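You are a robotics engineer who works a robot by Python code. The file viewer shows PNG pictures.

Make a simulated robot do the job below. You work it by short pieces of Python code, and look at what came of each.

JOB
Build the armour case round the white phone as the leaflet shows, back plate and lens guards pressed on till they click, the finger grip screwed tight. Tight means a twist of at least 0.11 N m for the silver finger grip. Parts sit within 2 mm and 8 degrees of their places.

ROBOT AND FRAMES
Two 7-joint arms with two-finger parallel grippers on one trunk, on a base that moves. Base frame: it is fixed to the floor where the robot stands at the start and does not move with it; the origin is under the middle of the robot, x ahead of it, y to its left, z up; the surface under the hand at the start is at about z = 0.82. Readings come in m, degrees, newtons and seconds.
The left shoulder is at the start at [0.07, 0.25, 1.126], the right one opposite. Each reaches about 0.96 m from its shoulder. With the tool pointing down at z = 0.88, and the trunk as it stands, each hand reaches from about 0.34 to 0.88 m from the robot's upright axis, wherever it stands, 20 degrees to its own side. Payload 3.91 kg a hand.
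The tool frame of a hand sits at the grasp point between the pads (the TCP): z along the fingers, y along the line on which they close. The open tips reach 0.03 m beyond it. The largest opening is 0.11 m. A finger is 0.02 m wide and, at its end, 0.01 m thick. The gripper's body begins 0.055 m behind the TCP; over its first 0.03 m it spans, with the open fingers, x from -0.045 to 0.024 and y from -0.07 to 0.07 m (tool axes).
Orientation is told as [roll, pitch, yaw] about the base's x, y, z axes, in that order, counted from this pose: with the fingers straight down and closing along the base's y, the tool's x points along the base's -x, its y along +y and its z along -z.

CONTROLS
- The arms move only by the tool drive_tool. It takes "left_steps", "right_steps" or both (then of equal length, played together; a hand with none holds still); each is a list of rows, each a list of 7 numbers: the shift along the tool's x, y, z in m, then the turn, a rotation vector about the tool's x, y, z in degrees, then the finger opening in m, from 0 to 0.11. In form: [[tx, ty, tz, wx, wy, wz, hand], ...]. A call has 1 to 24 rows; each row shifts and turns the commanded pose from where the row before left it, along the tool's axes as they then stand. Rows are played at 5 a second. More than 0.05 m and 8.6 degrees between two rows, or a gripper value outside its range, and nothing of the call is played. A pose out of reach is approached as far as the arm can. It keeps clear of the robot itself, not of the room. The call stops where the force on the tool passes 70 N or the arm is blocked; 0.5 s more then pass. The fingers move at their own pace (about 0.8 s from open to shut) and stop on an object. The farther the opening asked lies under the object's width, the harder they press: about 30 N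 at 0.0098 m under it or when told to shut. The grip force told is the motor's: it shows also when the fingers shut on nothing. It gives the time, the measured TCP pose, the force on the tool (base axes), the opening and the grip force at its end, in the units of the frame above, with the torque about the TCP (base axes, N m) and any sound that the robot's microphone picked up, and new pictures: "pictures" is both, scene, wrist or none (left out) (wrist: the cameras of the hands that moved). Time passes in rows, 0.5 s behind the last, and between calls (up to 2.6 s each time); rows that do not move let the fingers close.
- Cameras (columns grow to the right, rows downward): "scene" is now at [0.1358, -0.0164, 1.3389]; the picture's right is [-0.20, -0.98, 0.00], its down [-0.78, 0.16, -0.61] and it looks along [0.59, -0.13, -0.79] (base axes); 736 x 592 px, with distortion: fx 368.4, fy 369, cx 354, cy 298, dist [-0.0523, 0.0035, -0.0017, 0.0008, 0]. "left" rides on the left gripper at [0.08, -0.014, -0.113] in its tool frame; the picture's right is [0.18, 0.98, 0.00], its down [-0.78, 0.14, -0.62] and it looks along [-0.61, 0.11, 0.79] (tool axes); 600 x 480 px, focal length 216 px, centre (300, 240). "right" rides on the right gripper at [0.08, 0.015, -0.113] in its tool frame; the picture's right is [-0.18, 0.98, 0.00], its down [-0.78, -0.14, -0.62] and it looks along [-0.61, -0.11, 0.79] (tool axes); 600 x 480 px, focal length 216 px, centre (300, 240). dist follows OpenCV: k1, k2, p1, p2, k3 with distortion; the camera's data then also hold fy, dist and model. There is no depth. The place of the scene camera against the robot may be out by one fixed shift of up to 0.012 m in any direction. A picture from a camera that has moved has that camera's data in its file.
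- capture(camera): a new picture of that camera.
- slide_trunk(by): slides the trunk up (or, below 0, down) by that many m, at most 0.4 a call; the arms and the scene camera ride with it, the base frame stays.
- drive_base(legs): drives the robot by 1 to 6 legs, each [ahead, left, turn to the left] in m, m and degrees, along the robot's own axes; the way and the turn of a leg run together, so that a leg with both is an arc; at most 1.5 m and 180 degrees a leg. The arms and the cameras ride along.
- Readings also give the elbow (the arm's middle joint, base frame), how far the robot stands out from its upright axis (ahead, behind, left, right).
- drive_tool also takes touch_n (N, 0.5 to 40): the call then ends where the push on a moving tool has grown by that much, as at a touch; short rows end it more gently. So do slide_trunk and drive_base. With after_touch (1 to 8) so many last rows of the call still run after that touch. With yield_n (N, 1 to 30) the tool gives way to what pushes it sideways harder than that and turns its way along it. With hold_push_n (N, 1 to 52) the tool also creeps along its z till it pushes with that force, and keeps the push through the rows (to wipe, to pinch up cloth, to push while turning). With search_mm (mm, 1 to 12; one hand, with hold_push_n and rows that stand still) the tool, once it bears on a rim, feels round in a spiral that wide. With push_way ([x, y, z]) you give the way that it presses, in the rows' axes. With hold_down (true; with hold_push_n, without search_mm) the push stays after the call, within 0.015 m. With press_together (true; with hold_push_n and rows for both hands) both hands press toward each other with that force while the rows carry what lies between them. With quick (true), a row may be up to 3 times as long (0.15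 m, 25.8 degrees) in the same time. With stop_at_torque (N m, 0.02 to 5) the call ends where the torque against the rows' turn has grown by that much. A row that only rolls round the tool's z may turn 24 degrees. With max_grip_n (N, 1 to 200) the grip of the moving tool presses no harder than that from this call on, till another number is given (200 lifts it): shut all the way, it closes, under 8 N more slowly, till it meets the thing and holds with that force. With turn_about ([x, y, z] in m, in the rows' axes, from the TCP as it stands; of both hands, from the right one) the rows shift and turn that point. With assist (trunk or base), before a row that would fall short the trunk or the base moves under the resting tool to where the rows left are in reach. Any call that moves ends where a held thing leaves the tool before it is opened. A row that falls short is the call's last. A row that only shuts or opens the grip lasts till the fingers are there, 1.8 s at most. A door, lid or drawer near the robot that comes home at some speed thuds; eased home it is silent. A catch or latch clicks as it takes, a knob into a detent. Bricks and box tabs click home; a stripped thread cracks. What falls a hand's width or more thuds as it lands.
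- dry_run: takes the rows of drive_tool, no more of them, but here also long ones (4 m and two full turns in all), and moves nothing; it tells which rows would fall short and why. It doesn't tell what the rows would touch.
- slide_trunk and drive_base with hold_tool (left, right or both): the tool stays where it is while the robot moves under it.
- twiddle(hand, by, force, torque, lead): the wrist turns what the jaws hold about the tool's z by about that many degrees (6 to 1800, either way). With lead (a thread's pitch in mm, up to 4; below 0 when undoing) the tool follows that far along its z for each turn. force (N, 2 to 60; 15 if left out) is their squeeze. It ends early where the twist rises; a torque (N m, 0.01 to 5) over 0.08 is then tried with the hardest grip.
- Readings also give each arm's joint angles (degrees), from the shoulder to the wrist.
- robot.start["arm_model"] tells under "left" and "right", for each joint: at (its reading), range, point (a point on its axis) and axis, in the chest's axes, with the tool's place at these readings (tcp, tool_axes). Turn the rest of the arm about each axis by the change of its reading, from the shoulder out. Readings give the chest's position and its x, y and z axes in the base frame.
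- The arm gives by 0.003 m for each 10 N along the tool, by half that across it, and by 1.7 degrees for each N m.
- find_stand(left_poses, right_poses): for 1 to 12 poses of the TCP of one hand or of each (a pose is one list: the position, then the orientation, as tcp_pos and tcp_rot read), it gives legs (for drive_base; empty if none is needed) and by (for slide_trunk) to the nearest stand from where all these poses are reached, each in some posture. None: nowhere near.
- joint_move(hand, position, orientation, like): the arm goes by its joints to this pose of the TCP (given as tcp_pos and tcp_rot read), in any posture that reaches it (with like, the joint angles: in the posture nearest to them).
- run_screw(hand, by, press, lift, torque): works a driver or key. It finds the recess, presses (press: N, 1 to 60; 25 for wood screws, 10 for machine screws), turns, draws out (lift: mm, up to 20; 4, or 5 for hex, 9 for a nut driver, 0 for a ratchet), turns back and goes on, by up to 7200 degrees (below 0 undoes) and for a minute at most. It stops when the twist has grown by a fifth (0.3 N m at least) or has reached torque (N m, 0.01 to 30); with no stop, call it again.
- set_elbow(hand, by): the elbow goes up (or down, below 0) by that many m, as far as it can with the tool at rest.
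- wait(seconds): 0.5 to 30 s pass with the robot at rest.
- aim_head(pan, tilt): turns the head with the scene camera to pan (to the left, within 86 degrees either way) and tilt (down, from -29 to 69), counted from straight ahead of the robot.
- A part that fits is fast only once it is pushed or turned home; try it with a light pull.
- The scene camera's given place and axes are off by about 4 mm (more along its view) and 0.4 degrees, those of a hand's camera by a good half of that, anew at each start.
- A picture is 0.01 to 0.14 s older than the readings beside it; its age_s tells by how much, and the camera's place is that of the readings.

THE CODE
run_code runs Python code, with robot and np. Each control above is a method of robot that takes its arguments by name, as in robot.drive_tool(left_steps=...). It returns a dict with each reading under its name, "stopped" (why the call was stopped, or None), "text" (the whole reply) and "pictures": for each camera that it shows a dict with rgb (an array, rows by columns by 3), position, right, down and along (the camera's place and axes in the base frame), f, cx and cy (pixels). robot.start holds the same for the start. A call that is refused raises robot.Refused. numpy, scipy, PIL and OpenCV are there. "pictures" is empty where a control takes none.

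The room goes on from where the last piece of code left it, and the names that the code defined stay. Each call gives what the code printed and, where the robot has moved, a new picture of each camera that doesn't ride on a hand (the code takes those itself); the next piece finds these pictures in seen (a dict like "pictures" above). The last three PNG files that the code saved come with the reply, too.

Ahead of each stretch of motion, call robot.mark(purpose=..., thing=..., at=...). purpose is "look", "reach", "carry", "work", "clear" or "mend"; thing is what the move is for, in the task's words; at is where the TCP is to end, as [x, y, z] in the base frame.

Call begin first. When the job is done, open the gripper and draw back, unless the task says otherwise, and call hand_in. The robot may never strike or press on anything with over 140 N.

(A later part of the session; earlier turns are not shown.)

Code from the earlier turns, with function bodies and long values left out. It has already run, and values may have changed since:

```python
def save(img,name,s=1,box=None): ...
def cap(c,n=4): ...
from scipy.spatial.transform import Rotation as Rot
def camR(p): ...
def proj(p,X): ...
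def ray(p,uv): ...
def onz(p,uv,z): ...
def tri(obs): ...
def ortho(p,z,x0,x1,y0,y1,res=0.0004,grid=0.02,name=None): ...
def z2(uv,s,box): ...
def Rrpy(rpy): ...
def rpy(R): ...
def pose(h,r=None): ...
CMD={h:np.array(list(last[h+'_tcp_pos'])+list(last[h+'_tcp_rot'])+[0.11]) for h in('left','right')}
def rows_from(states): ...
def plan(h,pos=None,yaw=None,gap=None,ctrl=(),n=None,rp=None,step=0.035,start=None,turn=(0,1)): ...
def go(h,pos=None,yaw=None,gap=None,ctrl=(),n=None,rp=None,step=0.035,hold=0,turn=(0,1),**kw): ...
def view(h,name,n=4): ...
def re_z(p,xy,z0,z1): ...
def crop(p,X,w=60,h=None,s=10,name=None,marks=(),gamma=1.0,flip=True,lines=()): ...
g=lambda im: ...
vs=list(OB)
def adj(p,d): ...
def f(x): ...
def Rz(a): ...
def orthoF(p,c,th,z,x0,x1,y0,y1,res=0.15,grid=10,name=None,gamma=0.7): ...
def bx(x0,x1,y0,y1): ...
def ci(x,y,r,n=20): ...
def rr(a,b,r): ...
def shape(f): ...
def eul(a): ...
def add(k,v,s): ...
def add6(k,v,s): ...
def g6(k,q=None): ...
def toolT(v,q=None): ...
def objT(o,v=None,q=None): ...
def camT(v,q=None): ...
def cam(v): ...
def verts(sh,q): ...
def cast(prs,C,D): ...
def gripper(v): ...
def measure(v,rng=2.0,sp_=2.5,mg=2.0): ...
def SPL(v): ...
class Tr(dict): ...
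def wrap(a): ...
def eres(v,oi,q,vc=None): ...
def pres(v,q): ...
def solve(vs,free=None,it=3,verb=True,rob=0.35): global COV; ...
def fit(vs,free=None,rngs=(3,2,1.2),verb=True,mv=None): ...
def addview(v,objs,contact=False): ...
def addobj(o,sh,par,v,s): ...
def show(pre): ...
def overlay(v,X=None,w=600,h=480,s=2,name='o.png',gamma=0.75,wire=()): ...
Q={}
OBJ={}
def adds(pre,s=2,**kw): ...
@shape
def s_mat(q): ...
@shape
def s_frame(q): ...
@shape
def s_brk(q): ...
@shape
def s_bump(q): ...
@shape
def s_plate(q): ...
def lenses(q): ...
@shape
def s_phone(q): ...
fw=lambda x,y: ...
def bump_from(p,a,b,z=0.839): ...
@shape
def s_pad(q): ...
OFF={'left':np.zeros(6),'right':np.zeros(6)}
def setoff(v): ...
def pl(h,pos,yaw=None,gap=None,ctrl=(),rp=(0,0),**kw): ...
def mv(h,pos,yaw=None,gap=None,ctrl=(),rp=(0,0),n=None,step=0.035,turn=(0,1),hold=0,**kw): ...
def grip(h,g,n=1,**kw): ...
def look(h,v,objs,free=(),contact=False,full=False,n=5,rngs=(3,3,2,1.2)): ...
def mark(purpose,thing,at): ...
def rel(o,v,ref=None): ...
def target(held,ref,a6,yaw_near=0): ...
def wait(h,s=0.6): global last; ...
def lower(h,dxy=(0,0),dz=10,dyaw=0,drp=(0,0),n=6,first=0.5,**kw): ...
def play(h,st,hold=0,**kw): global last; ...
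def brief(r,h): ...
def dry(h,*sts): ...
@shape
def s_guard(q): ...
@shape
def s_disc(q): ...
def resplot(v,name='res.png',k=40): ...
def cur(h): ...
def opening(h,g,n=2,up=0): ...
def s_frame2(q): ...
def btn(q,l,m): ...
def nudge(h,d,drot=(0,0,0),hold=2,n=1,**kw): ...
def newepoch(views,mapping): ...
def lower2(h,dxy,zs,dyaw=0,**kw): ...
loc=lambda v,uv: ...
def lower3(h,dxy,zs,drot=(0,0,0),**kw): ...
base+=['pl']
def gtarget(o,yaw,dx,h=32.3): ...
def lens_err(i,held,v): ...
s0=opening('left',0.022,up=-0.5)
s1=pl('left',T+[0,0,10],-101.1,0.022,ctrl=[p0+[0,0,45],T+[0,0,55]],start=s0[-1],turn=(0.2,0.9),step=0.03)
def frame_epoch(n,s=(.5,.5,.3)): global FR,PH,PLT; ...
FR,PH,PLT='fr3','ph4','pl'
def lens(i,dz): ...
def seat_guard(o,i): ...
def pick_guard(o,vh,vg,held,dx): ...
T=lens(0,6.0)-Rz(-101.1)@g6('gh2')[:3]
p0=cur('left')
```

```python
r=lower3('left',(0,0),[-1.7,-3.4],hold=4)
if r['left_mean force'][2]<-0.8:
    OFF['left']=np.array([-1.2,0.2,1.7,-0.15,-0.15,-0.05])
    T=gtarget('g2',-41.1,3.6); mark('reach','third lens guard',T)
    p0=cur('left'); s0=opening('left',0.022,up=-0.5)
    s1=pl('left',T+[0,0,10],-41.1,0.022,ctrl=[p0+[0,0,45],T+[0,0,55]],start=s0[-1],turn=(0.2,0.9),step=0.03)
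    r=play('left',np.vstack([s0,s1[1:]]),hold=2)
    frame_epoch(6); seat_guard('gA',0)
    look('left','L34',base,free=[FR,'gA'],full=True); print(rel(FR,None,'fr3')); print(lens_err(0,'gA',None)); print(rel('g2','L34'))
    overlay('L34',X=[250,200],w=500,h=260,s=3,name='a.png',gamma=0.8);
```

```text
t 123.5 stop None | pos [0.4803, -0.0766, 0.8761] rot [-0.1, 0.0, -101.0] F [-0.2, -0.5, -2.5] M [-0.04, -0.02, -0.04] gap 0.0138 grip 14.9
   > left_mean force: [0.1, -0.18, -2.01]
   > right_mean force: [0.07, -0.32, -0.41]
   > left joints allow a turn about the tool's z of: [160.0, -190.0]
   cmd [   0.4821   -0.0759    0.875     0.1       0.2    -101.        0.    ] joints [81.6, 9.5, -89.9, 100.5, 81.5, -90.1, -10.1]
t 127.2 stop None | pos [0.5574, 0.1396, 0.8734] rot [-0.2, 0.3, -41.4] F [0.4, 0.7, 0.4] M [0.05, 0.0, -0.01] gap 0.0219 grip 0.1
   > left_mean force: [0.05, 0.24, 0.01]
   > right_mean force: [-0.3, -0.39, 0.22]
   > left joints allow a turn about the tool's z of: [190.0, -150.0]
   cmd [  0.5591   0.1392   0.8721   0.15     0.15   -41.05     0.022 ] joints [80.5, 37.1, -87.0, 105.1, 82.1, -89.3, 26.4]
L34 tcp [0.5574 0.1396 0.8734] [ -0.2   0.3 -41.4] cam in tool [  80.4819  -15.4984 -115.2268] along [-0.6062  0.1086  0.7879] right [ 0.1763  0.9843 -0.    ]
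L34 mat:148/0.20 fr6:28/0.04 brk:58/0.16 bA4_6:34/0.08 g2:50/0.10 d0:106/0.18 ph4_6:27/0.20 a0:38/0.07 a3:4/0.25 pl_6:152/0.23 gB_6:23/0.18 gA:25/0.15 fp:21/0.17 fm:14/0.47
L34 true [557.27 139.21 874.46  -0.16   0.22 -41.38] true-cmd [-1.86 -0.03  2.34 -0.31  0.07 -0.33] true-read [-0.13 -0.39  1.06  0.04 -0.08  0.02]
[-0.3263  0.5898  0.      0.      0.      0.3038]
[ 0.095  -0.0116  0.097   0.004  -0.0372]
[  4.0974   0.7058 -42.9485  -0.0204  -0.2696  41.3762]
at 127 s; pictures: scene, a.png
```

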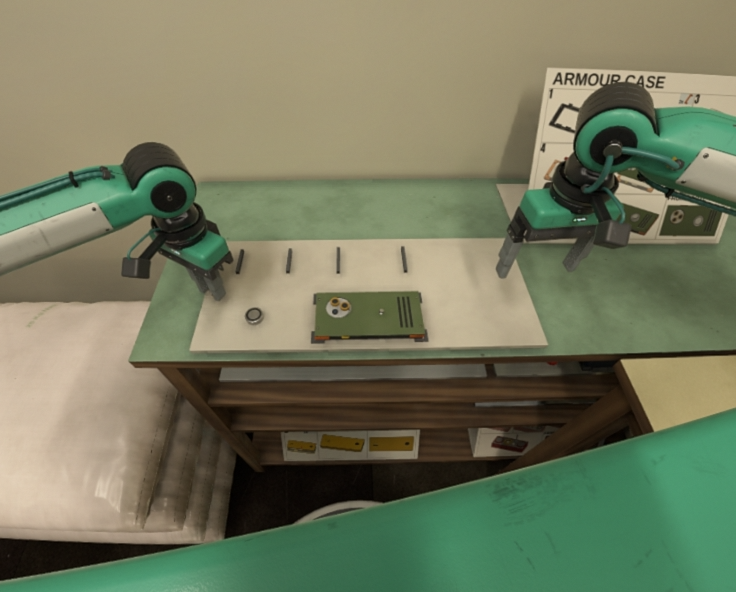

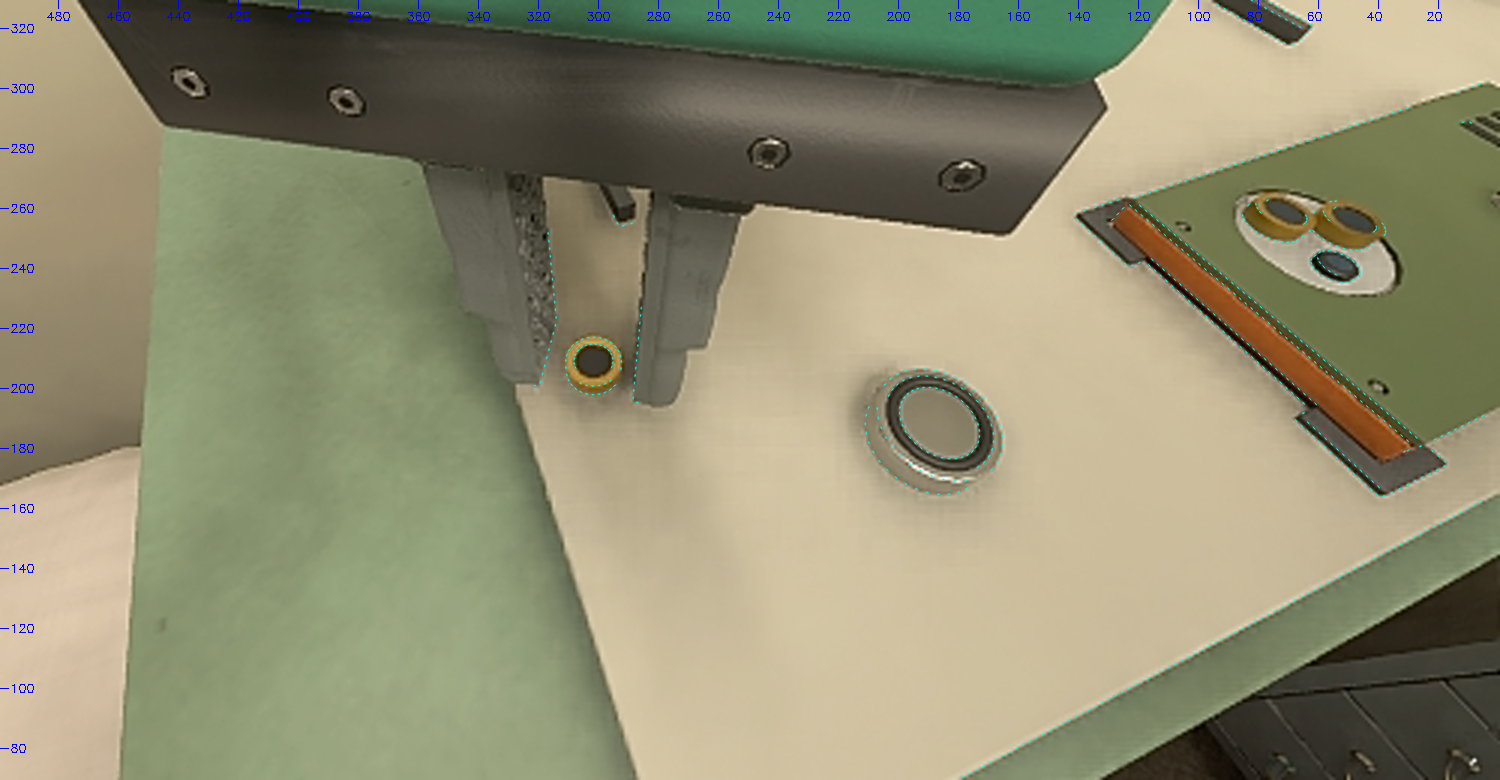

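```python
pick_guard('g2','L34','L35','gh3',3.8)
OFF['left']=np.array([-1.7,0.0,1.9,-0.2,-0.05,-0.1])
T=lens(2,6.5)-Rz(-41.1)@((g6('gh3')+g6('gh0'))[:3]/2); p0=cur('left')
mark('carry','third lens guard onto its lens',T-[0,0,6.5])
r=mv('left',T,-41.1,ctrl=[p0+[0,0,65],T+[0,0,45]],hold=4,step=0.03)
look('left','L36',base+['gh3'],free=['gh3',FR,'gA',PH,PLT],full=True); show(['gh3']); print(rel(FR,None,'fr3')); print(lens_err(2,'gh3','L36'),lens_err(0,'gA',None))
overlay('L36',X=[280,210],w=240,h=160,s=6,name='a.png',gamma=0.8);
```

```text
t 128.7 stop None | pos [0.5593, 0.1392, 0.8642] rot [0.1, 0.2, -41.5] F [-1.0, -1.1, 0.2] M [-0.01, 0.0, 0.0] gap 0.0133 grip 13.0
   > left_mean force: [-0.14, 0.0, 0.13]
   > right_mean force: [0.27, 0.06, -0.09]
   > left joints allow a turn about the tool's z of: [190.0, -150.0]
   cmd [  0.5597   0.1395   0.8613   0.15     0.15   -41.05     0.    ] joints [79.6, 37.0, -87.4, 104.6, 81.0, -88.6, 26.1]
L35 tcp [0.5593 0.1392 0.8642] [  0.1   0.2 -41.5] cam in tool [  79.7301  -15.9211 -112.2503] along [-0.6067  0.108   0.7875] right [0.1791 0.9838 0.0031]
L35 mat:144/0.05 fr6:31/0.02 brk:59/0.18 bA4_6:38/0.02 d0:106/0.20 ph4_6:26/0.20 a0:41/0.08 pl_6:151/0.27 gB_6:24/0.14 gA:22/0.11 gh0:28/0.12 fp:14/0.20 fm:9/0.36
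L35 true [558.82 139.21 863.57   0.05   0.13 -41.42] true-cmd [-0.86 -0.3   2.29 -0.1  -0.02 -0.37] true-read [-0.48  0.01 -0.63 -0.05 -0.07  0.08]
gh0.x=3.20(0.41) gh0.y=0.05(0.16) gh0.z=-32.29(0.63) gh0.a=-0.07(0.95) gh0.b=0.10(0.89) gh0.c=0.00(0.00)
[  2.8514  -0.4656 -32.0624  -0.1246  -0.0647  41.4171]
t 131.6 stop None | pos [0.4735, -0.0517, 0.8822] rot [0.0, 0.2, -41.3] F [-0.3, 0.1, 0.5] M [0.01, -0.04, 0.02] gap 0.0133 grip 12.8
   > left_mean force: [0.0, -0.21, -0.15]
   > right_mean force: [0.14, -0.13, 0.05]
   > left joints allow a turn about the tool's z of: [220.0, -130.0]
   cmd [  0.4745  -0.052    0.8812   0.2      0.05   -41.       0.    ] joints [81.0, 12.9, -88.5, 104.6, 81.4, -91.8, 50.0]
L36 tcp [ 0.4735 -0.0517  0.8822] [  0.    0.2 -41.3] cam in tool [  80.9591  -15.2684 -113.8181] along [-0.6055  0.1082  0.7885] right [ 0.1756  0.9845 -0.0003]
L36 mat:120/0.20 fr6:53/0.05 brk:57/0.08 bA4_6:1/0.02 d0:109/0.25 a2:25/0.16 a3:64/0.09 pl_6:164/0.13 gB_6:14/0.12 gA:3/0.07 gh3:25/0.07 fp:14/0.32 fm:9/0.42
L36 true [472.88 -51.97 882.6   -0.02   0.18 -41.42] true-cmd [-1.66  0.06  1.44 -0.22  0.13 -0.42] true-read [-0.62 -0.27  0.4  -0.02 -0.02 -0.12]
gh3.x=3.02(0.20) gh3.y=0.02(0.11) gh3.z=-32.02(0.23) gh3.a=-0.10(0.92) gh3.b=-0.01(0.88) gh3.c=0.00(0.00)
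[-0.2761  0.5785  0.      0.      0.      0.3428]
[-0.1192  0.0981  6.2015 -0.1217  0.1709] [ 0.1116 -0.0327  0.0865  0.0201 -0.0357]
at 132 s; pictures: scene, a.png
```

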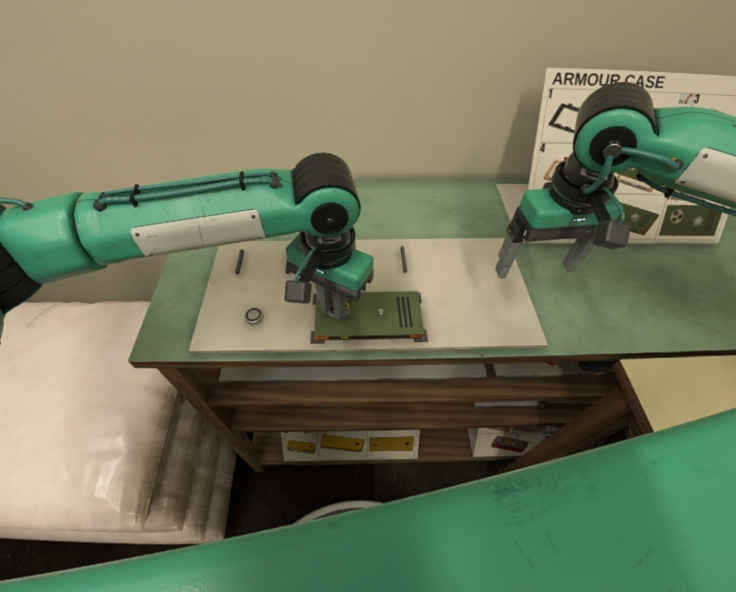

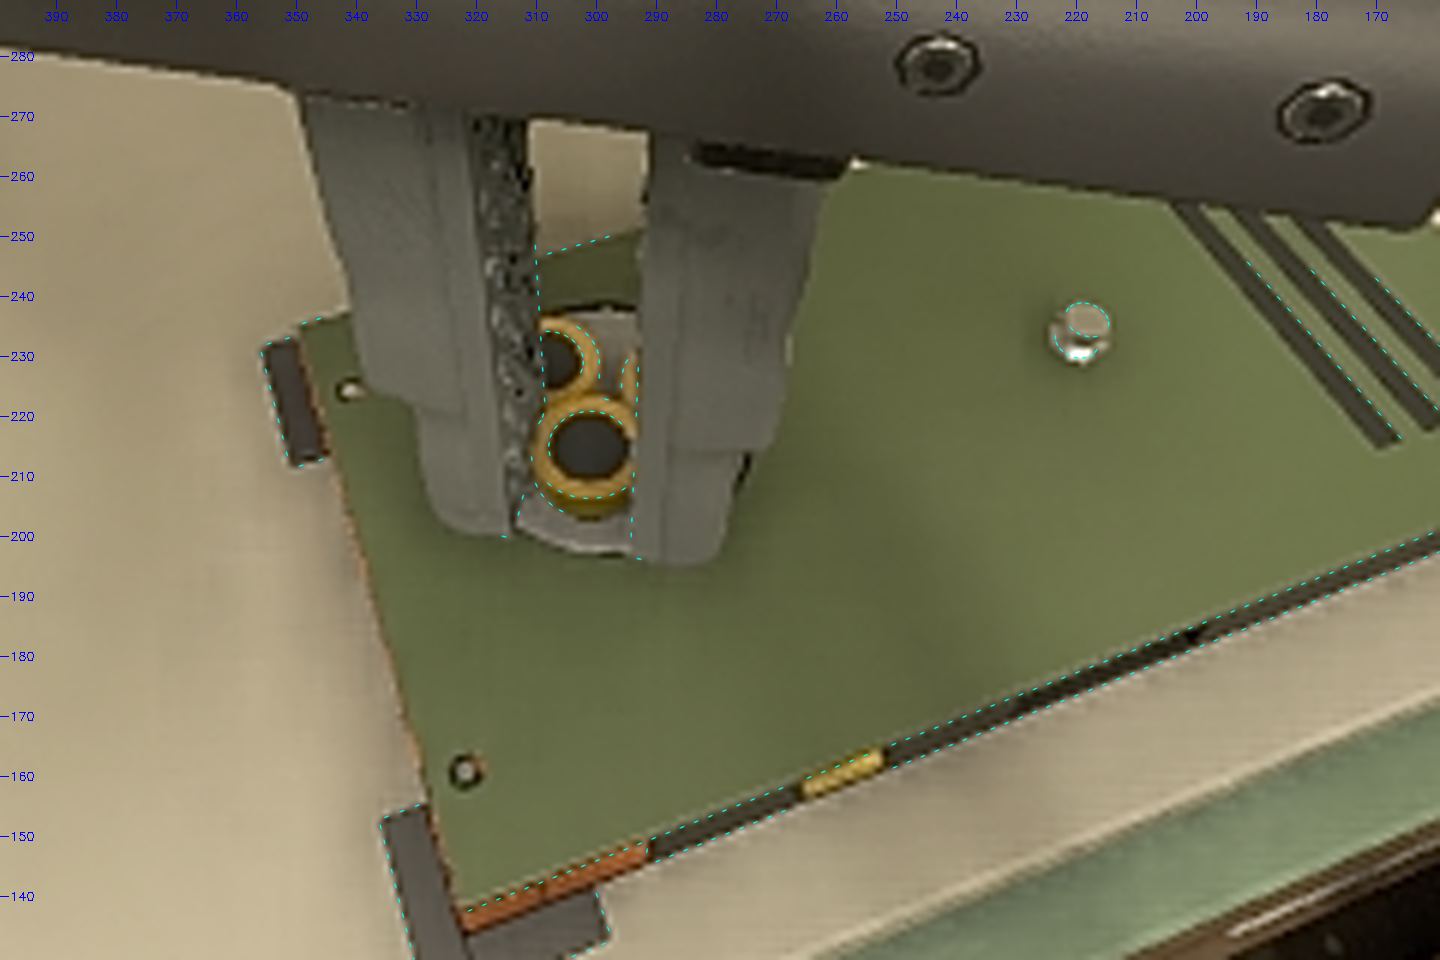

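```python
mark('work','press the third lens guard on',g6('L36')[:3]-[0,0,6.2])
r=lower3('left',(0.05,-0.05),[1.7,3.5,5.0,6.3,7.4,8.5,9.5],touch_n=7)
look('left','L37',base+['gh3'],contact=True,rngs=(3,2,1.2)); print(lens_err(2,'gh3','L37')); vs.remove('L37')
overlay('L37',X=[300,215],w=90,h=80,s=10,name='a.png',gamma=0.7);
R,t=objT('d0')
save(np.vstack([np.hstack([crop(cam(v),(t+[0,0,5])*1e-3,70,64,7,gamma=.9) for v in row]) for row in(('L11','L30','L34'),('L23','L26','L36'))]),'b.png')
```

```text
t 133.3 stop None | pos [0.4722, -0.0517, 0.8751] rot [0.0, 0.1, -41.3] F [-0.4, -0.3, 5.2] M [-0.01, -0.02, 0.01] gap 0.0133 grip 13.1
   > left joints allow a turn about the tool's z of: [220.0, -130.0]
   > heard: snap
   cmd [  0.4746  -0.0521   0.8717   0.2      0.05   -41.       0.    ] joints [80.5, 12.9, -88.9, 104.4, 80.7, -91.3, 49.9]
L37 tcp [ 0.4722 -0.0517  0.8751] [  0.    0.1 -41.3] cam in tool [  79.1509  -14.522  -112.662 ] along [-0.6071  0.1084  0.7872] right [ 0.1753  0.9845 -0.0004]
L37 mat:112/0.23 fr6:54/0.09 brk:58/0.07 bA4_6:1/0.26 d0:114/0.28 bB4_6:1/0.05 a2:19/0.17 a3:66/0.09 pl_6:159/0.12 gB_6:21/0.18 gA:3/0.40 gh3:23/0.08 fp:8/0.31 fm:7/0.55
L37 true [473.05 -52.01 876.17   0.02   0.05 -41.4 ]
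[ 0.1306  0.0729 -0.2224 -0.0868  0.0486]
at 133 s; pictures: scene, a.png, b.png
```

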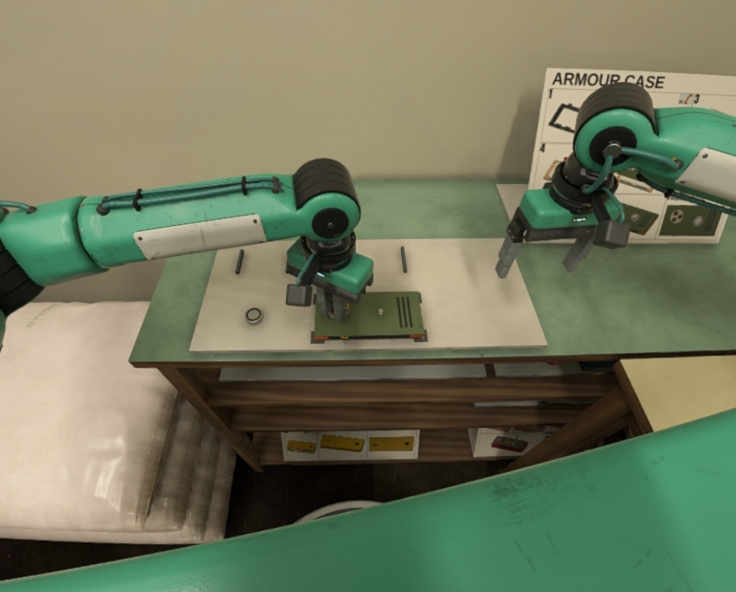

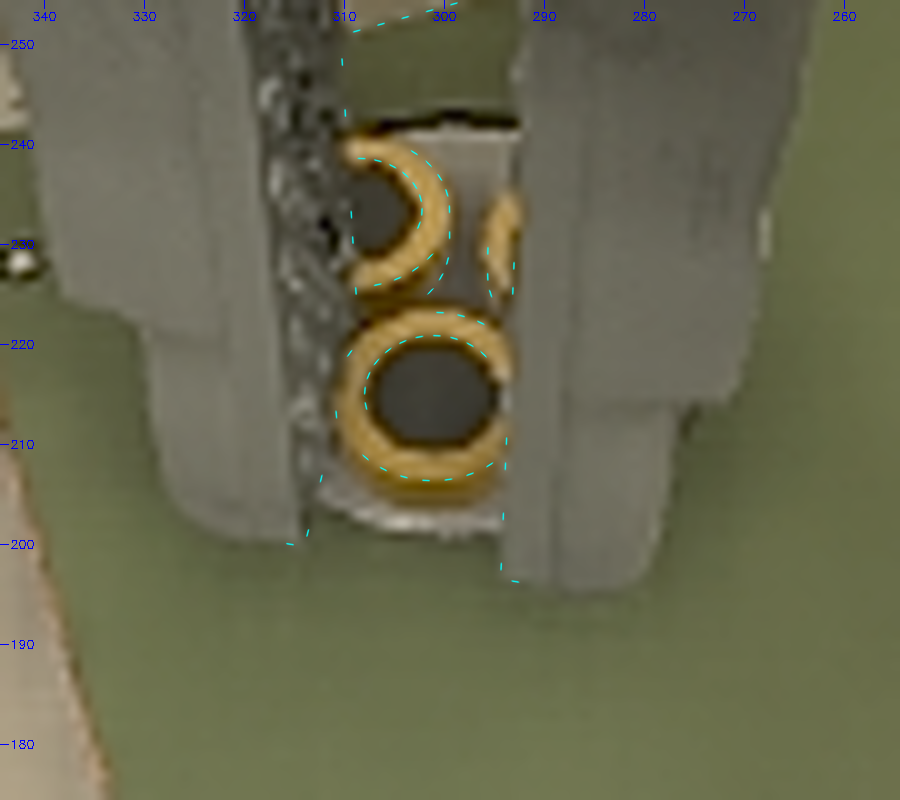

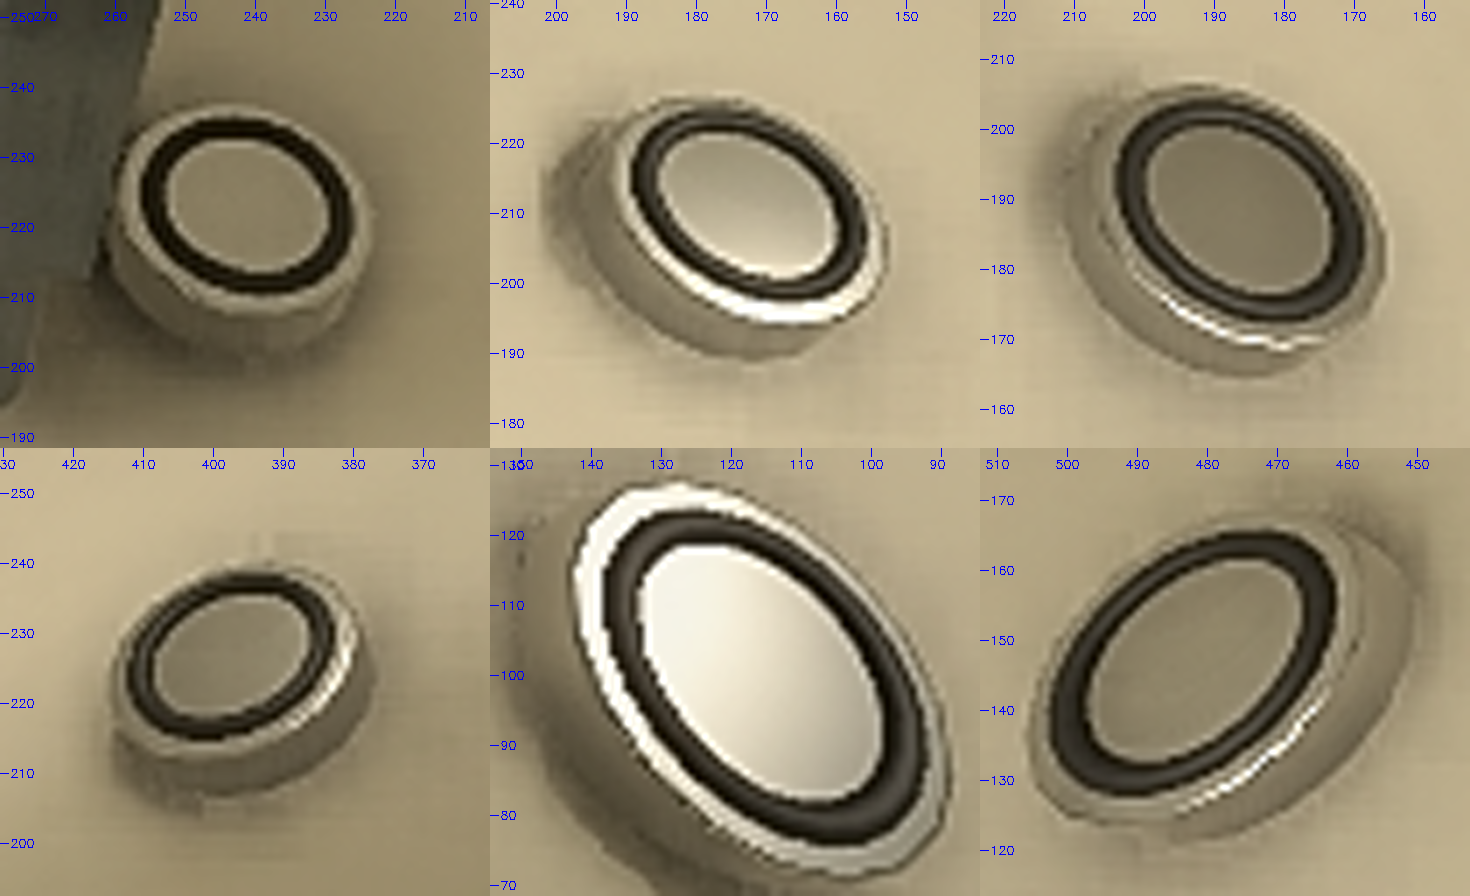

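```python
r=lower3('left',(0,0),[-1.7,-3.4],hold=4)
if r['left_mean force'][2]<-0.8:
    OFF['left']=np.array([-1.5,0.0,1.7,-0.15,0,-0.1])
    T=gtarget('d0',10,0,33.0); mark('reach','silver finger grip',T)
    p0=cur('left'); s0=opening('left',0.022,up=-0.5)
    s1=pl('left',T+[0,0,12],10,0.039,ctrl=[p0+[0,0,42],T+[0,0,48]],start=s0[-1],turn=(0.22,0.9),step=0.03)
    r=play('left',np.vstack([s0,s1[1:]]),hold=2)
    frame_epoch(7); seat_guard('gC',2)
    look('left','L38',base,free=[FR,'gC'],full=True); print(rel(FR,None,'fr3')); print(lens_err(2,'gC',None)); print(rel('d0','L38')); show(['D.','P.s'])
    overlay('L38',X=[200,160],w=400,h=260,s=3.6,name='a.png',gamma=0.8);
```

```text
t 134.6 stop None | pos [0.4724, -0.0516, 0.8756] rot [0.0, 0.2, -41.3] F [-0.8, -0.1, -2.4] M [0.0, 0.01, 0.0] gap 0.0133 grip 12.9
   > left_mean force: [-0.09, -0.5, -1.9]
   > right_mean force: [-0.14, -0.23, 0.16]
   > left joints allow a turn about the tool's z of: [220.0, -130.0]
   cmd [  0.4746  -0.0521   0.8751   0.2      0.05   -41.       0.    ] joints [80.5, 12.9, -88.8, 104.5, 80.8, -91.4, 49.9]
t 137.8 stop None | pos [0.5002, 0.0759, 0.8776] rot [0.2, 0.3, 9.7] F [0.1, -0.4, -0.4] M [0.02, -0.02, -0.02] gap 0.04 grip 0.0
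   > left_mean force: [0.13, -0.12, -0.04]
   > right_mean force: [0.07, -0.34, 0.1]
   > left joints allow a turn about the tool's z of: [260.0, -80.0]
   cmd [ 0.5023  0.0746  0.8748  0.15    0.     10.1     0.039 ] joints [78.4, 30.8, -85.5, 111.8, 80.3, -92.3, 90.2]
L38 tcp [0.5002 0.0759 0.8776] [0.2 0.3 9.7] cam in tool [  81.3591  -15.1201 -112.629 ] along [-0.6056  0.1062  0.7887] right [0.1777 0.9841 0.004 ]
L38 mat:85/0.08 fr7:15/0.05 brk:63/0.05 bA4_7:4/0.45 d0:104/0.19 ph4_7:9/0.94 a1:66/0.13 pl_7:152/0.16 gB_7:44/0.14 gA_7:48/0.13 gC:49/0.09 fp:22/0.18 fm:14/0.40
L38 true [500.21  75.01 877.34   0.07   0.26   9.75] true-cmd [-2.05  0.37  2.56 -0.08  0.26 -0.35] true-read [ 0.01 -0.89 -0.26 -0.13 -0.04  0.05]
[-0.2794  0.5781  0.      0.      0.      0.4107]
[ 0.1456  0.2768  0.1332 -0.0423 -0.074 ]
[  0.6618  -0.513  -45.839   -0.0233  -0.2665  -9.7528]
P.sx=-0.03(0.05) P.sy=-19.86(0.05) P.sr=2.97(0.03) P.sh=7.18(0.06) P.s1=-49.89(0.03) P.sd=7.97(0.01) P.sw=2.14(0.01) P.sl=30.20(0.04) P.st=0.22(0.01) D.r=14.59(0.02) D.h=8.98(0.05) D.a=12.50(0.03) D.b=9.29(0.02)
at 138 s; pictures: scene, a.png
```

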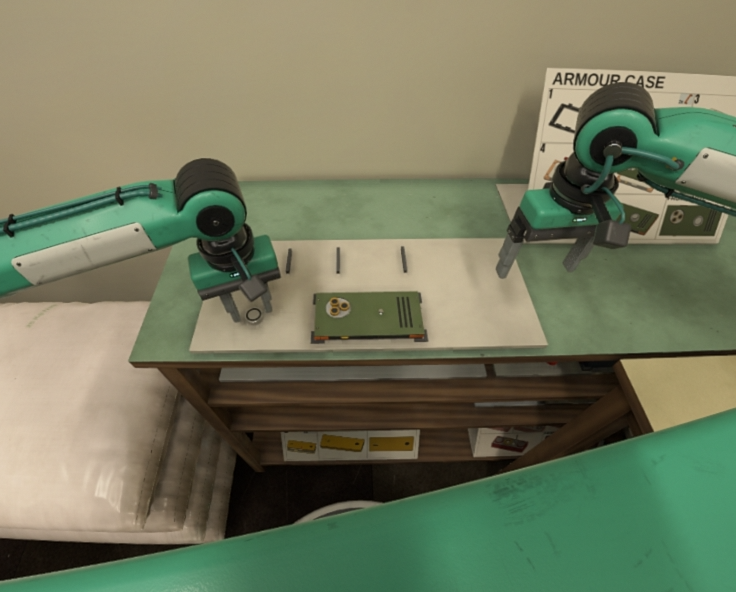

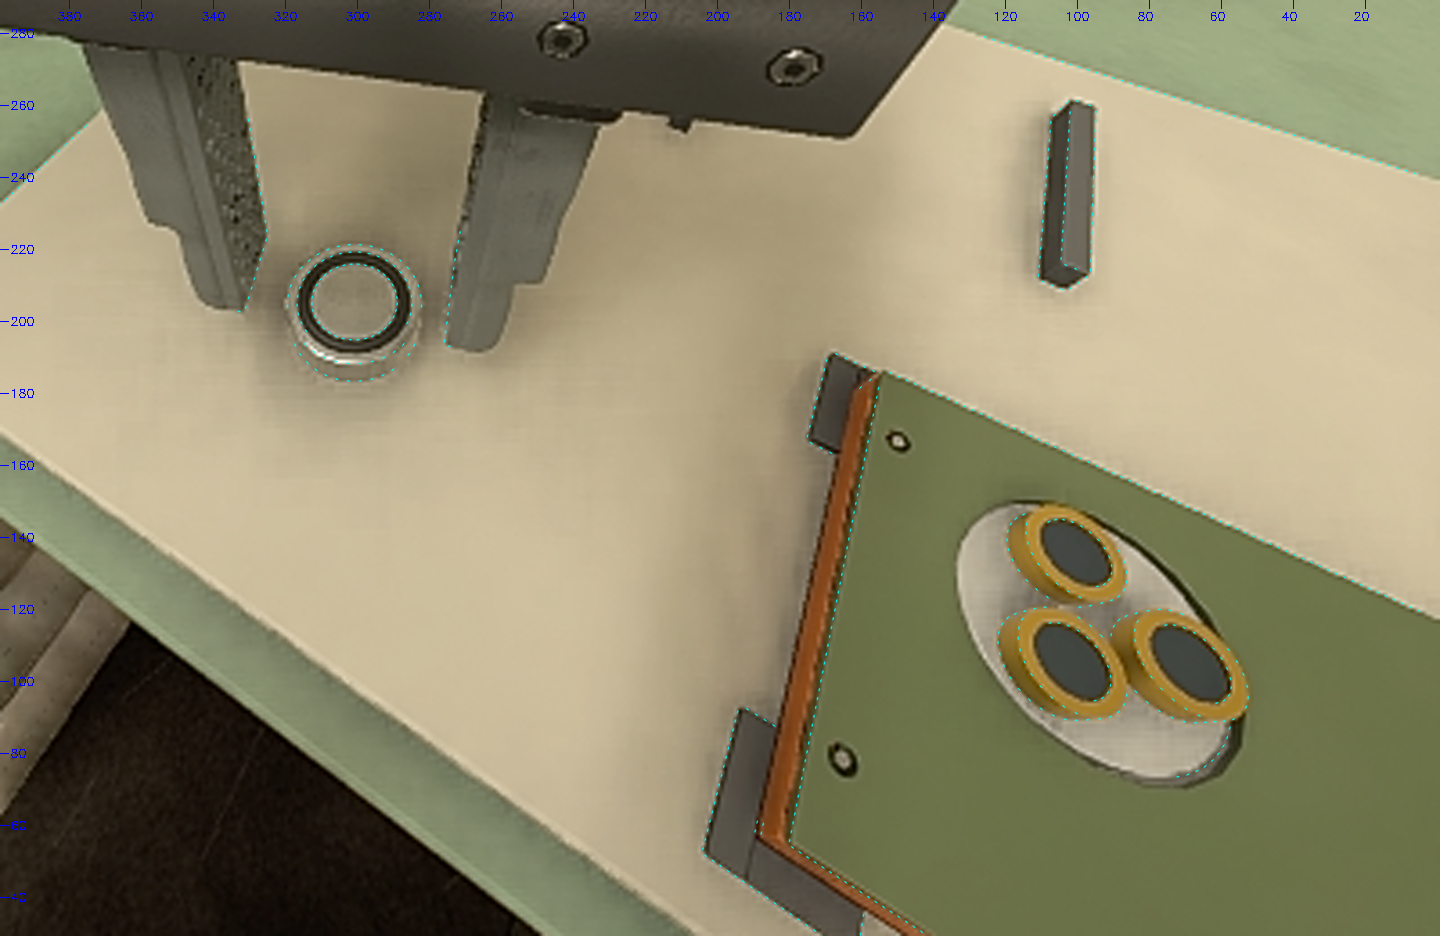

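```python
r=nudge('left',[0.5,-0.4,-12.8],(0,-0.12,0),n=3,hold=2)
look('left','L39',base,rngs=(3,2,1.2)); a=rel('d0','L39'); print(a); vs.remove('L39')
if abs(a[0])<0.6 and abs(a[1])<1.5:
    r=grip('left',0.0,n=1,max_grip_n=25)
    base.remove('d0'); addobj('dh0','disc','tool',[a[0],0,a[2],0,0,0],[.7,.3,.3,.5,.5,0])
    look('left','L40',base+['dh0'],free=['dh0'],rngs=(3,2,1.2)); show(['dh0']); print(rel('d0','L40')); vs.remove('L40')
    overlay('L40',X=[300,210],w=90,h=80,s=10,name='a.png',gamma=0.8);
```

```text
t 139.0 stop None | pos [0.5017, 0.0738, 0.8643] rot [0.2, 0.3, 9.6] F [-0.8, -0.2, 0.5] M [0.0, -0.02, -0.02] gap 0.04 grip 0.1
   > left_mean force: [-0.24, -0.08, -0.24]
   > right_mean force: [0.14, 0.04, 0.03]
   > left joints allow a turn about the tool's z of: [260.0, -80.0]
   cmd [ 0.5028  0.0743  0.862   0.15   -0.12   10.1     0.039 ] joints [77.3, 30.7, -86.2, 111.3, 78.9, -91.3, 89.7]
L39 tcp [0.5017 0.0738 0.8643] [0.2 0.3 9.6] cam in tool [  79.7535  -14.3099 -113.0346] along [-0.6059  0.1077  0.7882] right [0.1787 0.9839 0.003 ]
L39 mat:85/0.11 fr7:10/0.09 brk:68/0.07 bA4_7:44/0.44 d0:105/0.18 ph4_7:11/0.48 a1:68/0.13 pl_7:155/0.15 gB_7:47/0.16 gA_7:51/0.13 gC:50/0.14 fp:22/0.16 fm:14/0.34
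L39 true [501.39  74.55 863.62   0.05   0.28   9.64] true-cmd [-1.43  0.22  1.63 -0.1   0.4  -0.46] true-read [-0.31  0.75 -0.68 -0.15 -0.02  0.04]
[ -0.4732   0.1666 -32.1241   0.0016  -0.2856  -9.6442]
t 139.8 stop None | pos [0.5016, 0.0738, 0.8647] rot [0.1, 0.2, 9.7] F [-0.7, 0.4, 0.3] M [0.02, 0.0, -0.03] gap 0.0291 grip 23.2
   > left_mean force: [0.0, 0.2, -0.08]
   > right_mean force: [0.13, 0.09, 0.15]
   > left joints allow a turn about the tool's z of: [260.0, -80.0]
   cmd [ 0.5028  0.0743  0.862   0.15   -0.12   10.1     0.    ] joints [77.3, 30.7, -86.2, 111.4, 78.7, -91.4, 89.9]
L40 tcp [0.5016 0.0738 0.8647] [0.1 0.2 9.7] cam in tool [  80.6737  -13.677  -111.2431] along [-0.6081  0.1085  0.7864] right [0.178  0.984  0.0018]
L40 mat:87/0.11 fr7:10/0.05 brk:68/0.06 bA4_7:42/0.39 ph4_7:10/0.65 a1:68/0.15 pl_7:154/0.15 gB_7:47/0.13 gA_7:51/0.08 gC:50/0.13 dh0:100/0.15 fp:14/0.19 fm:6/0.71
L40 true [501.28  74.6  863.93   0.03   0.09   9.68] true-cmd [-1.54  0.27  1.95 -0.12  0.21 -0.42] true-read [-0.32  0.8  -0.77 -0.07 -0.11 -0.02]
dh0.x=-0.49(0.20) dh0.y=-0.07(0.12) dh0.z=-32.14(0.27) dh0.a=0.01(0.47) dh0.b=0.03(0.45) dh0.c=0.00(0.00)
[ -0.4774   0.1134 -32.4338  -0.0101  -0.0945  -9.6826]
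at 140 s; pictures: scene, a.png
```

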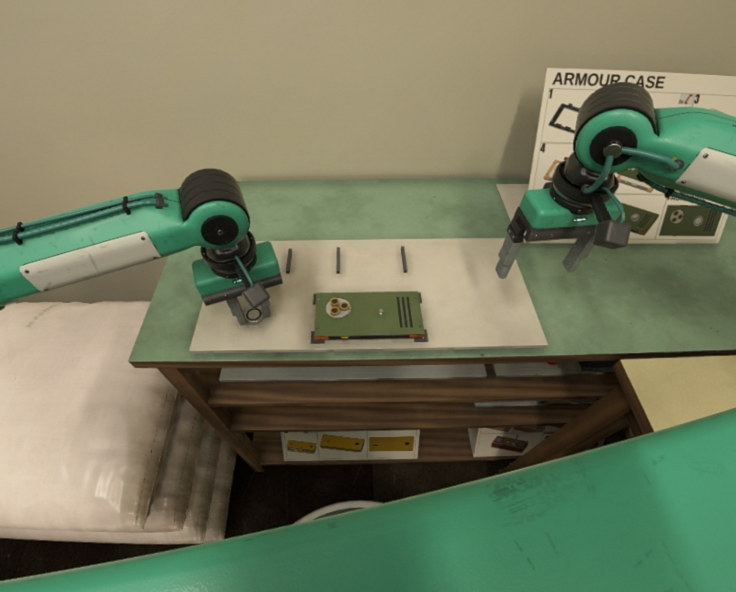

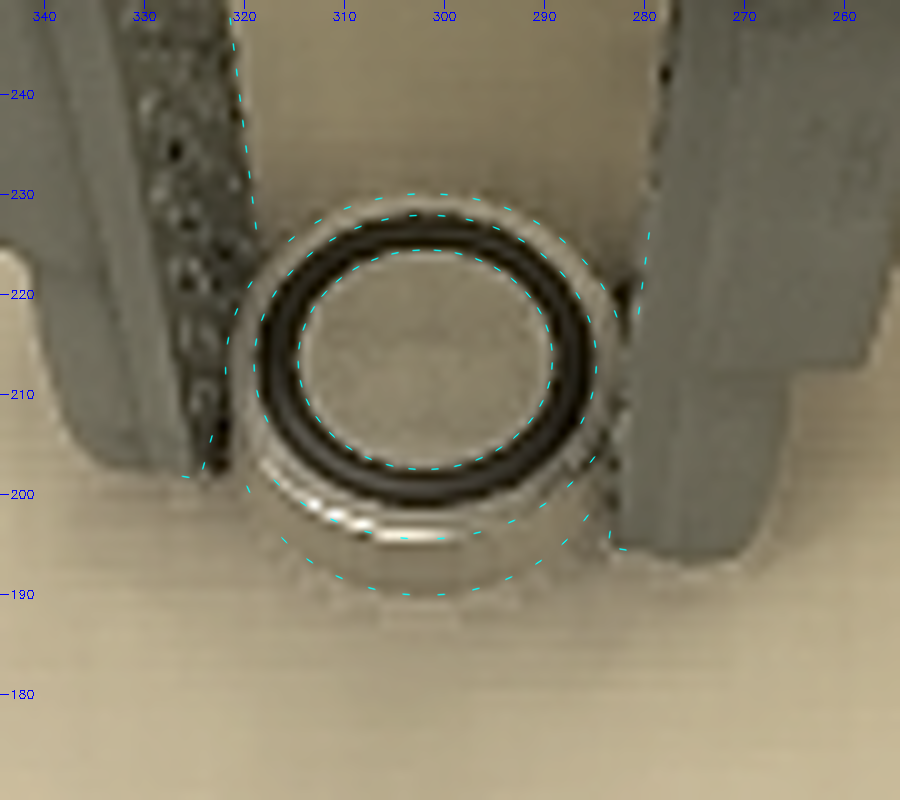

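```python
addobj('dh','disc','tool',[-0.45,0,-32.25,0,0,0],[.25,.15,.2,.5,.5,0])
def stud(dz):
    R,t=objT(PLT); return R@[Q['P.sx'],Q['P.sy'],Q['P.t']+dz]+t
def stud_err(held,v):
    R,t=objT(held,v); return np.r_[(t-stud(0))@Rz(Q['frame.c']),Rot.from_matrix(R).as_euler('xyz',degrees=True)[:2]]
OFF['left']=np.array([-1.6,0.0,1.8,-0.1,0.1,0])
T=stud(9.0)-Rz(62)@g6('dh')[:3]; p0=cur('left')
mark('carry','silver finger grip onto the stud',T-[0,0,4])
st=pl('left',T,62,ctrl=[p0+[0,0,70],T+[0,0,40]],step=0.03,turn=(0.1,0.9)); dry('left',st)
r=play('left',st,hold=4)
look('left','L41',base+['dh'],free=['dh',FR,PLT],full=True); show(['dh.']); print(stud_err('dh','L41'))
overlay('L41',X=[290,170],w=260,h=220,s=5,name='a.png',gamma=0.8);
look('right','R29',base,contact=True); vs.remove('R29')
R,t=objT('dh','L41'); circ=lambda c,r:np.c_[ci(c[0],c[1],r,36)[np.r_[0:36,0]],np.full(37,c[2])]*1e-3
crop(cam('R29'),stud(8)*1e-3,90,70,12,'b.png',lines=[circ(t,14.6),circ(t+[0,0,9],14.6),circ(stud(5.15),3)]);
```

```text
10 every row is in reach
t 142.7 stop None | pos [0.4614, -0.1225, 0.8881] rot [-0.2, 0.1, 61.7] F [0.0, -0.1, -1.2] M [-0.01, 0.01, -0.01] gap 0.0291 grip 23.5
   > left_mean force: [-0.09, 0.25, -0.31]
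   > right_mean force: [-0.1, -0.13, 0.17]
   > left joints allow a turn about the tool's z of: [320.0, -20.0]
   cmd [ 0.4614 -0.126   0.8841  0.1    -0.1    62.      0.    ] joints [78.3, 2.6, -85.3, 97.4, 78.7, -95.3, 155.5]
L41 tcp [ 0.4614 -0.1225  0.8881] [-0.2  0.1 61.7] cam in tool [  81.1862  -14.9256 -112.3071] along [-0.6068  0.1113  0.787 ] right [ 0.1783  0.984  -0.0016]
L41 mat:190/0.10 brk:70/0.13 a0:75/0.10 pl_7:208/0.12 gA_7:17/0.16 gC:5/0.04 dh:101/0.16 fp:14/0.19 fm:6/0.58
L41 true [ 461.21 -123.17  886.89   -0.05    0.01   61.75] true-cmd [-0.23  2.87  2.83 -0.15  0.11 -0.25] true-read [-0.19 -0.67 -1.21  0.15 -0.09  0.05]
dh.x=-0.38(0.15) dh.y=-0.04(0.10) dh.z=-32.24(0.18) dh.a=0.03(0.45) dh.b=0.09(0.44) dh.c=0.00(0.00)
[ 0.9616  2.7029  9.9352 -0.0218  0.0941]
R29 tcp [ 0.4344 -0.3517  0.9517] [ 0.   0.1 -5.3] cam in tool [  80.0584   15.3888 -111.9604] along [-0.6054 -0.1094  0.7883] right [-0.1767  0.9843  0.0008]
R29 mat:126/0.30 brk:39/0.08 bB4_7:1/0.02 a0:28/0.08 a1:61/0.08 a2:2/0.46 pl_7:181/0.11 gA_7:8/0.17 fp:23/0.12 fm:25/0.04
R29 true [ 434.36 -351.02  950.97   -0.12    0.13   -5.26]
at 143 s; pictures: scene, a.png, b.png
```

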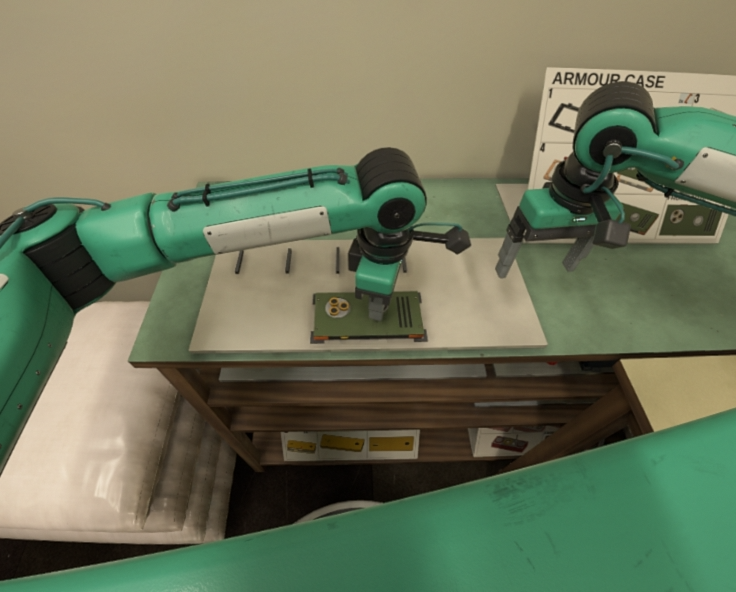

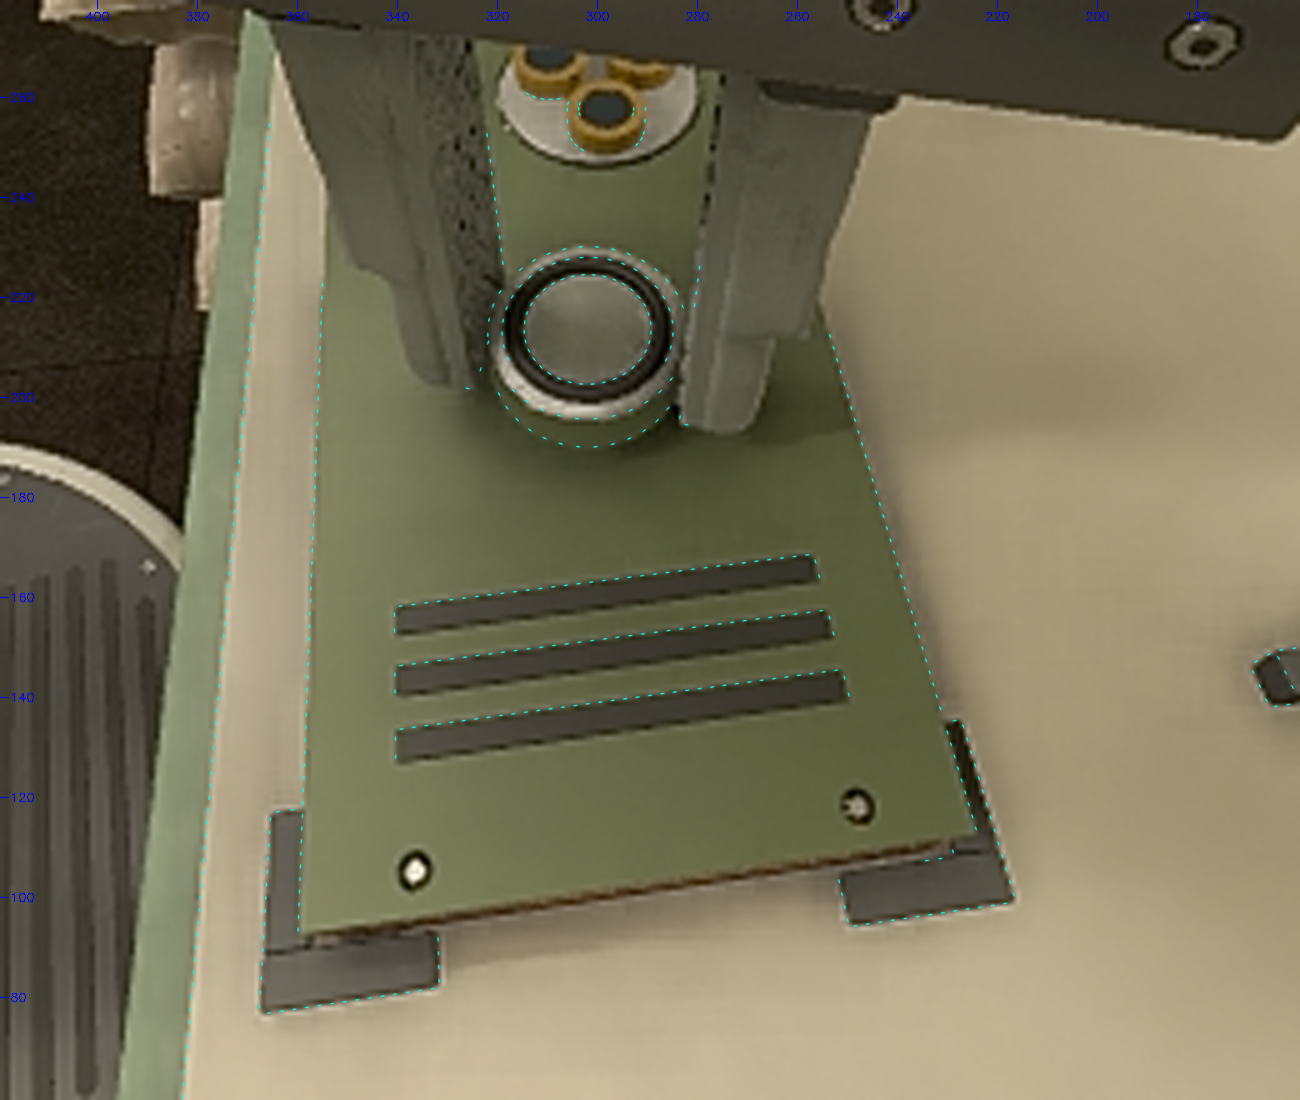

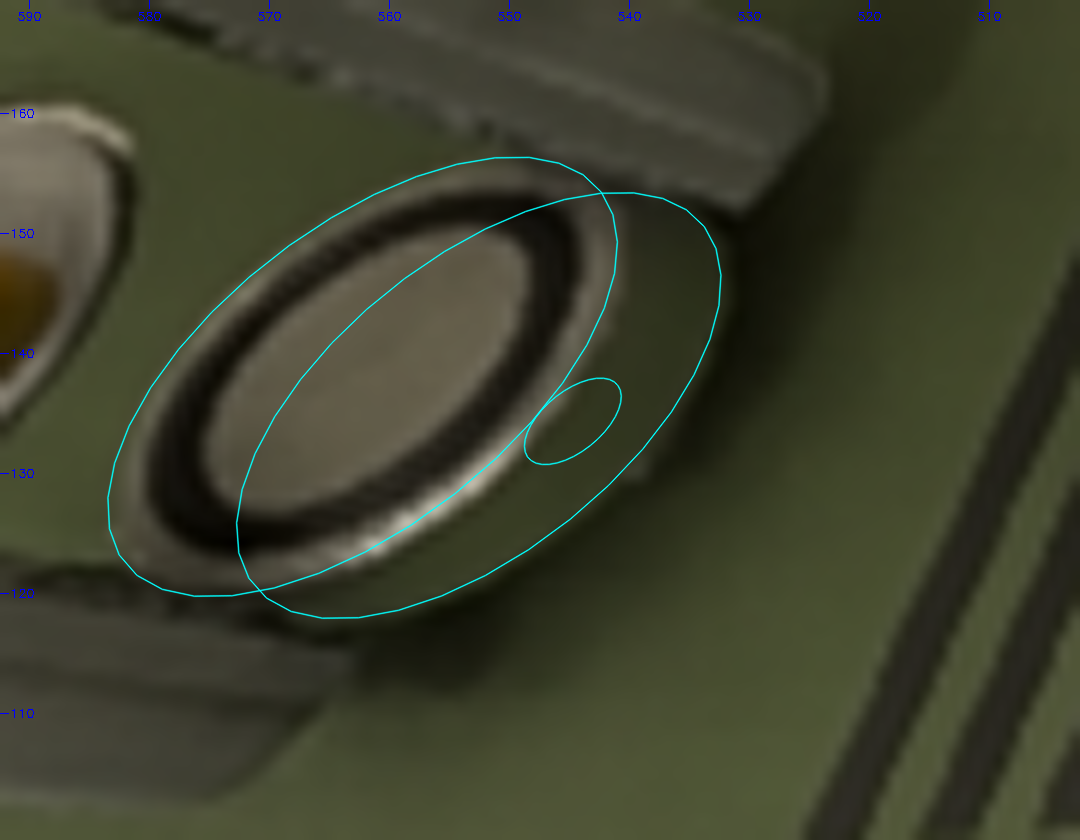

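```python
r=lower3('left',(-0.8,-2.4),[1.2,2.8],hold=3)
look('left','L42',base+['dh'],rngs=(3,2,1.2)); print(stud_err('dh','L42'))
```

```text
t 143.8 stop None | pos [0.4587, -0.1258, 0.8847] rot [-0.2, 0.1, 61.7] F [0.8, -0.1, -0.4] M [0.0, 0.0, 0.01] gap 0.0291 grip 23.3
   > left_mean force: [0.08, 0.06, -0.2]
   > right_mean force: [-0.07, -0.04, 0.0]
   > left joints allow a turn about the tool's z of: [320.0, -20.0]
   cmd [ 0.4602 -0.1282  0.8813  0.1    -0.1    62.      0.    ] joints [78.0, 2.1, -85.6, 97.2, 78.4, -95.2, 155.8]
L42 tcp [ 0.4587 -0.1258  0.8847] [-0.2  0.1 61.7] cam in tool [  82.1672  -14.998  -111.7051] along [-0.6066  0.1108  0.7872] right [ 0.1795  0.9838 -0.0001]
L42 mat:186/0.08 brk:69/0.11 a0:102/0.12 pl_7:200/0.12 gA_7:7/0.17 dh:98/0.16 fp:15/0.20 fm:7/0.43
L42 true [ 458.57 -127.07  883.88   -0.09    0.01   61.75] true-cmd [-1.63  1.17  2.61 -0.19  0.11 -0.25] true-read [-0.13 -1.27 -0.82  0.11 -0.09  0.05]
[-0.8627 -1.6448  6.9188 -0.0628  0.0994]
at 144 s; pictures: scene
```

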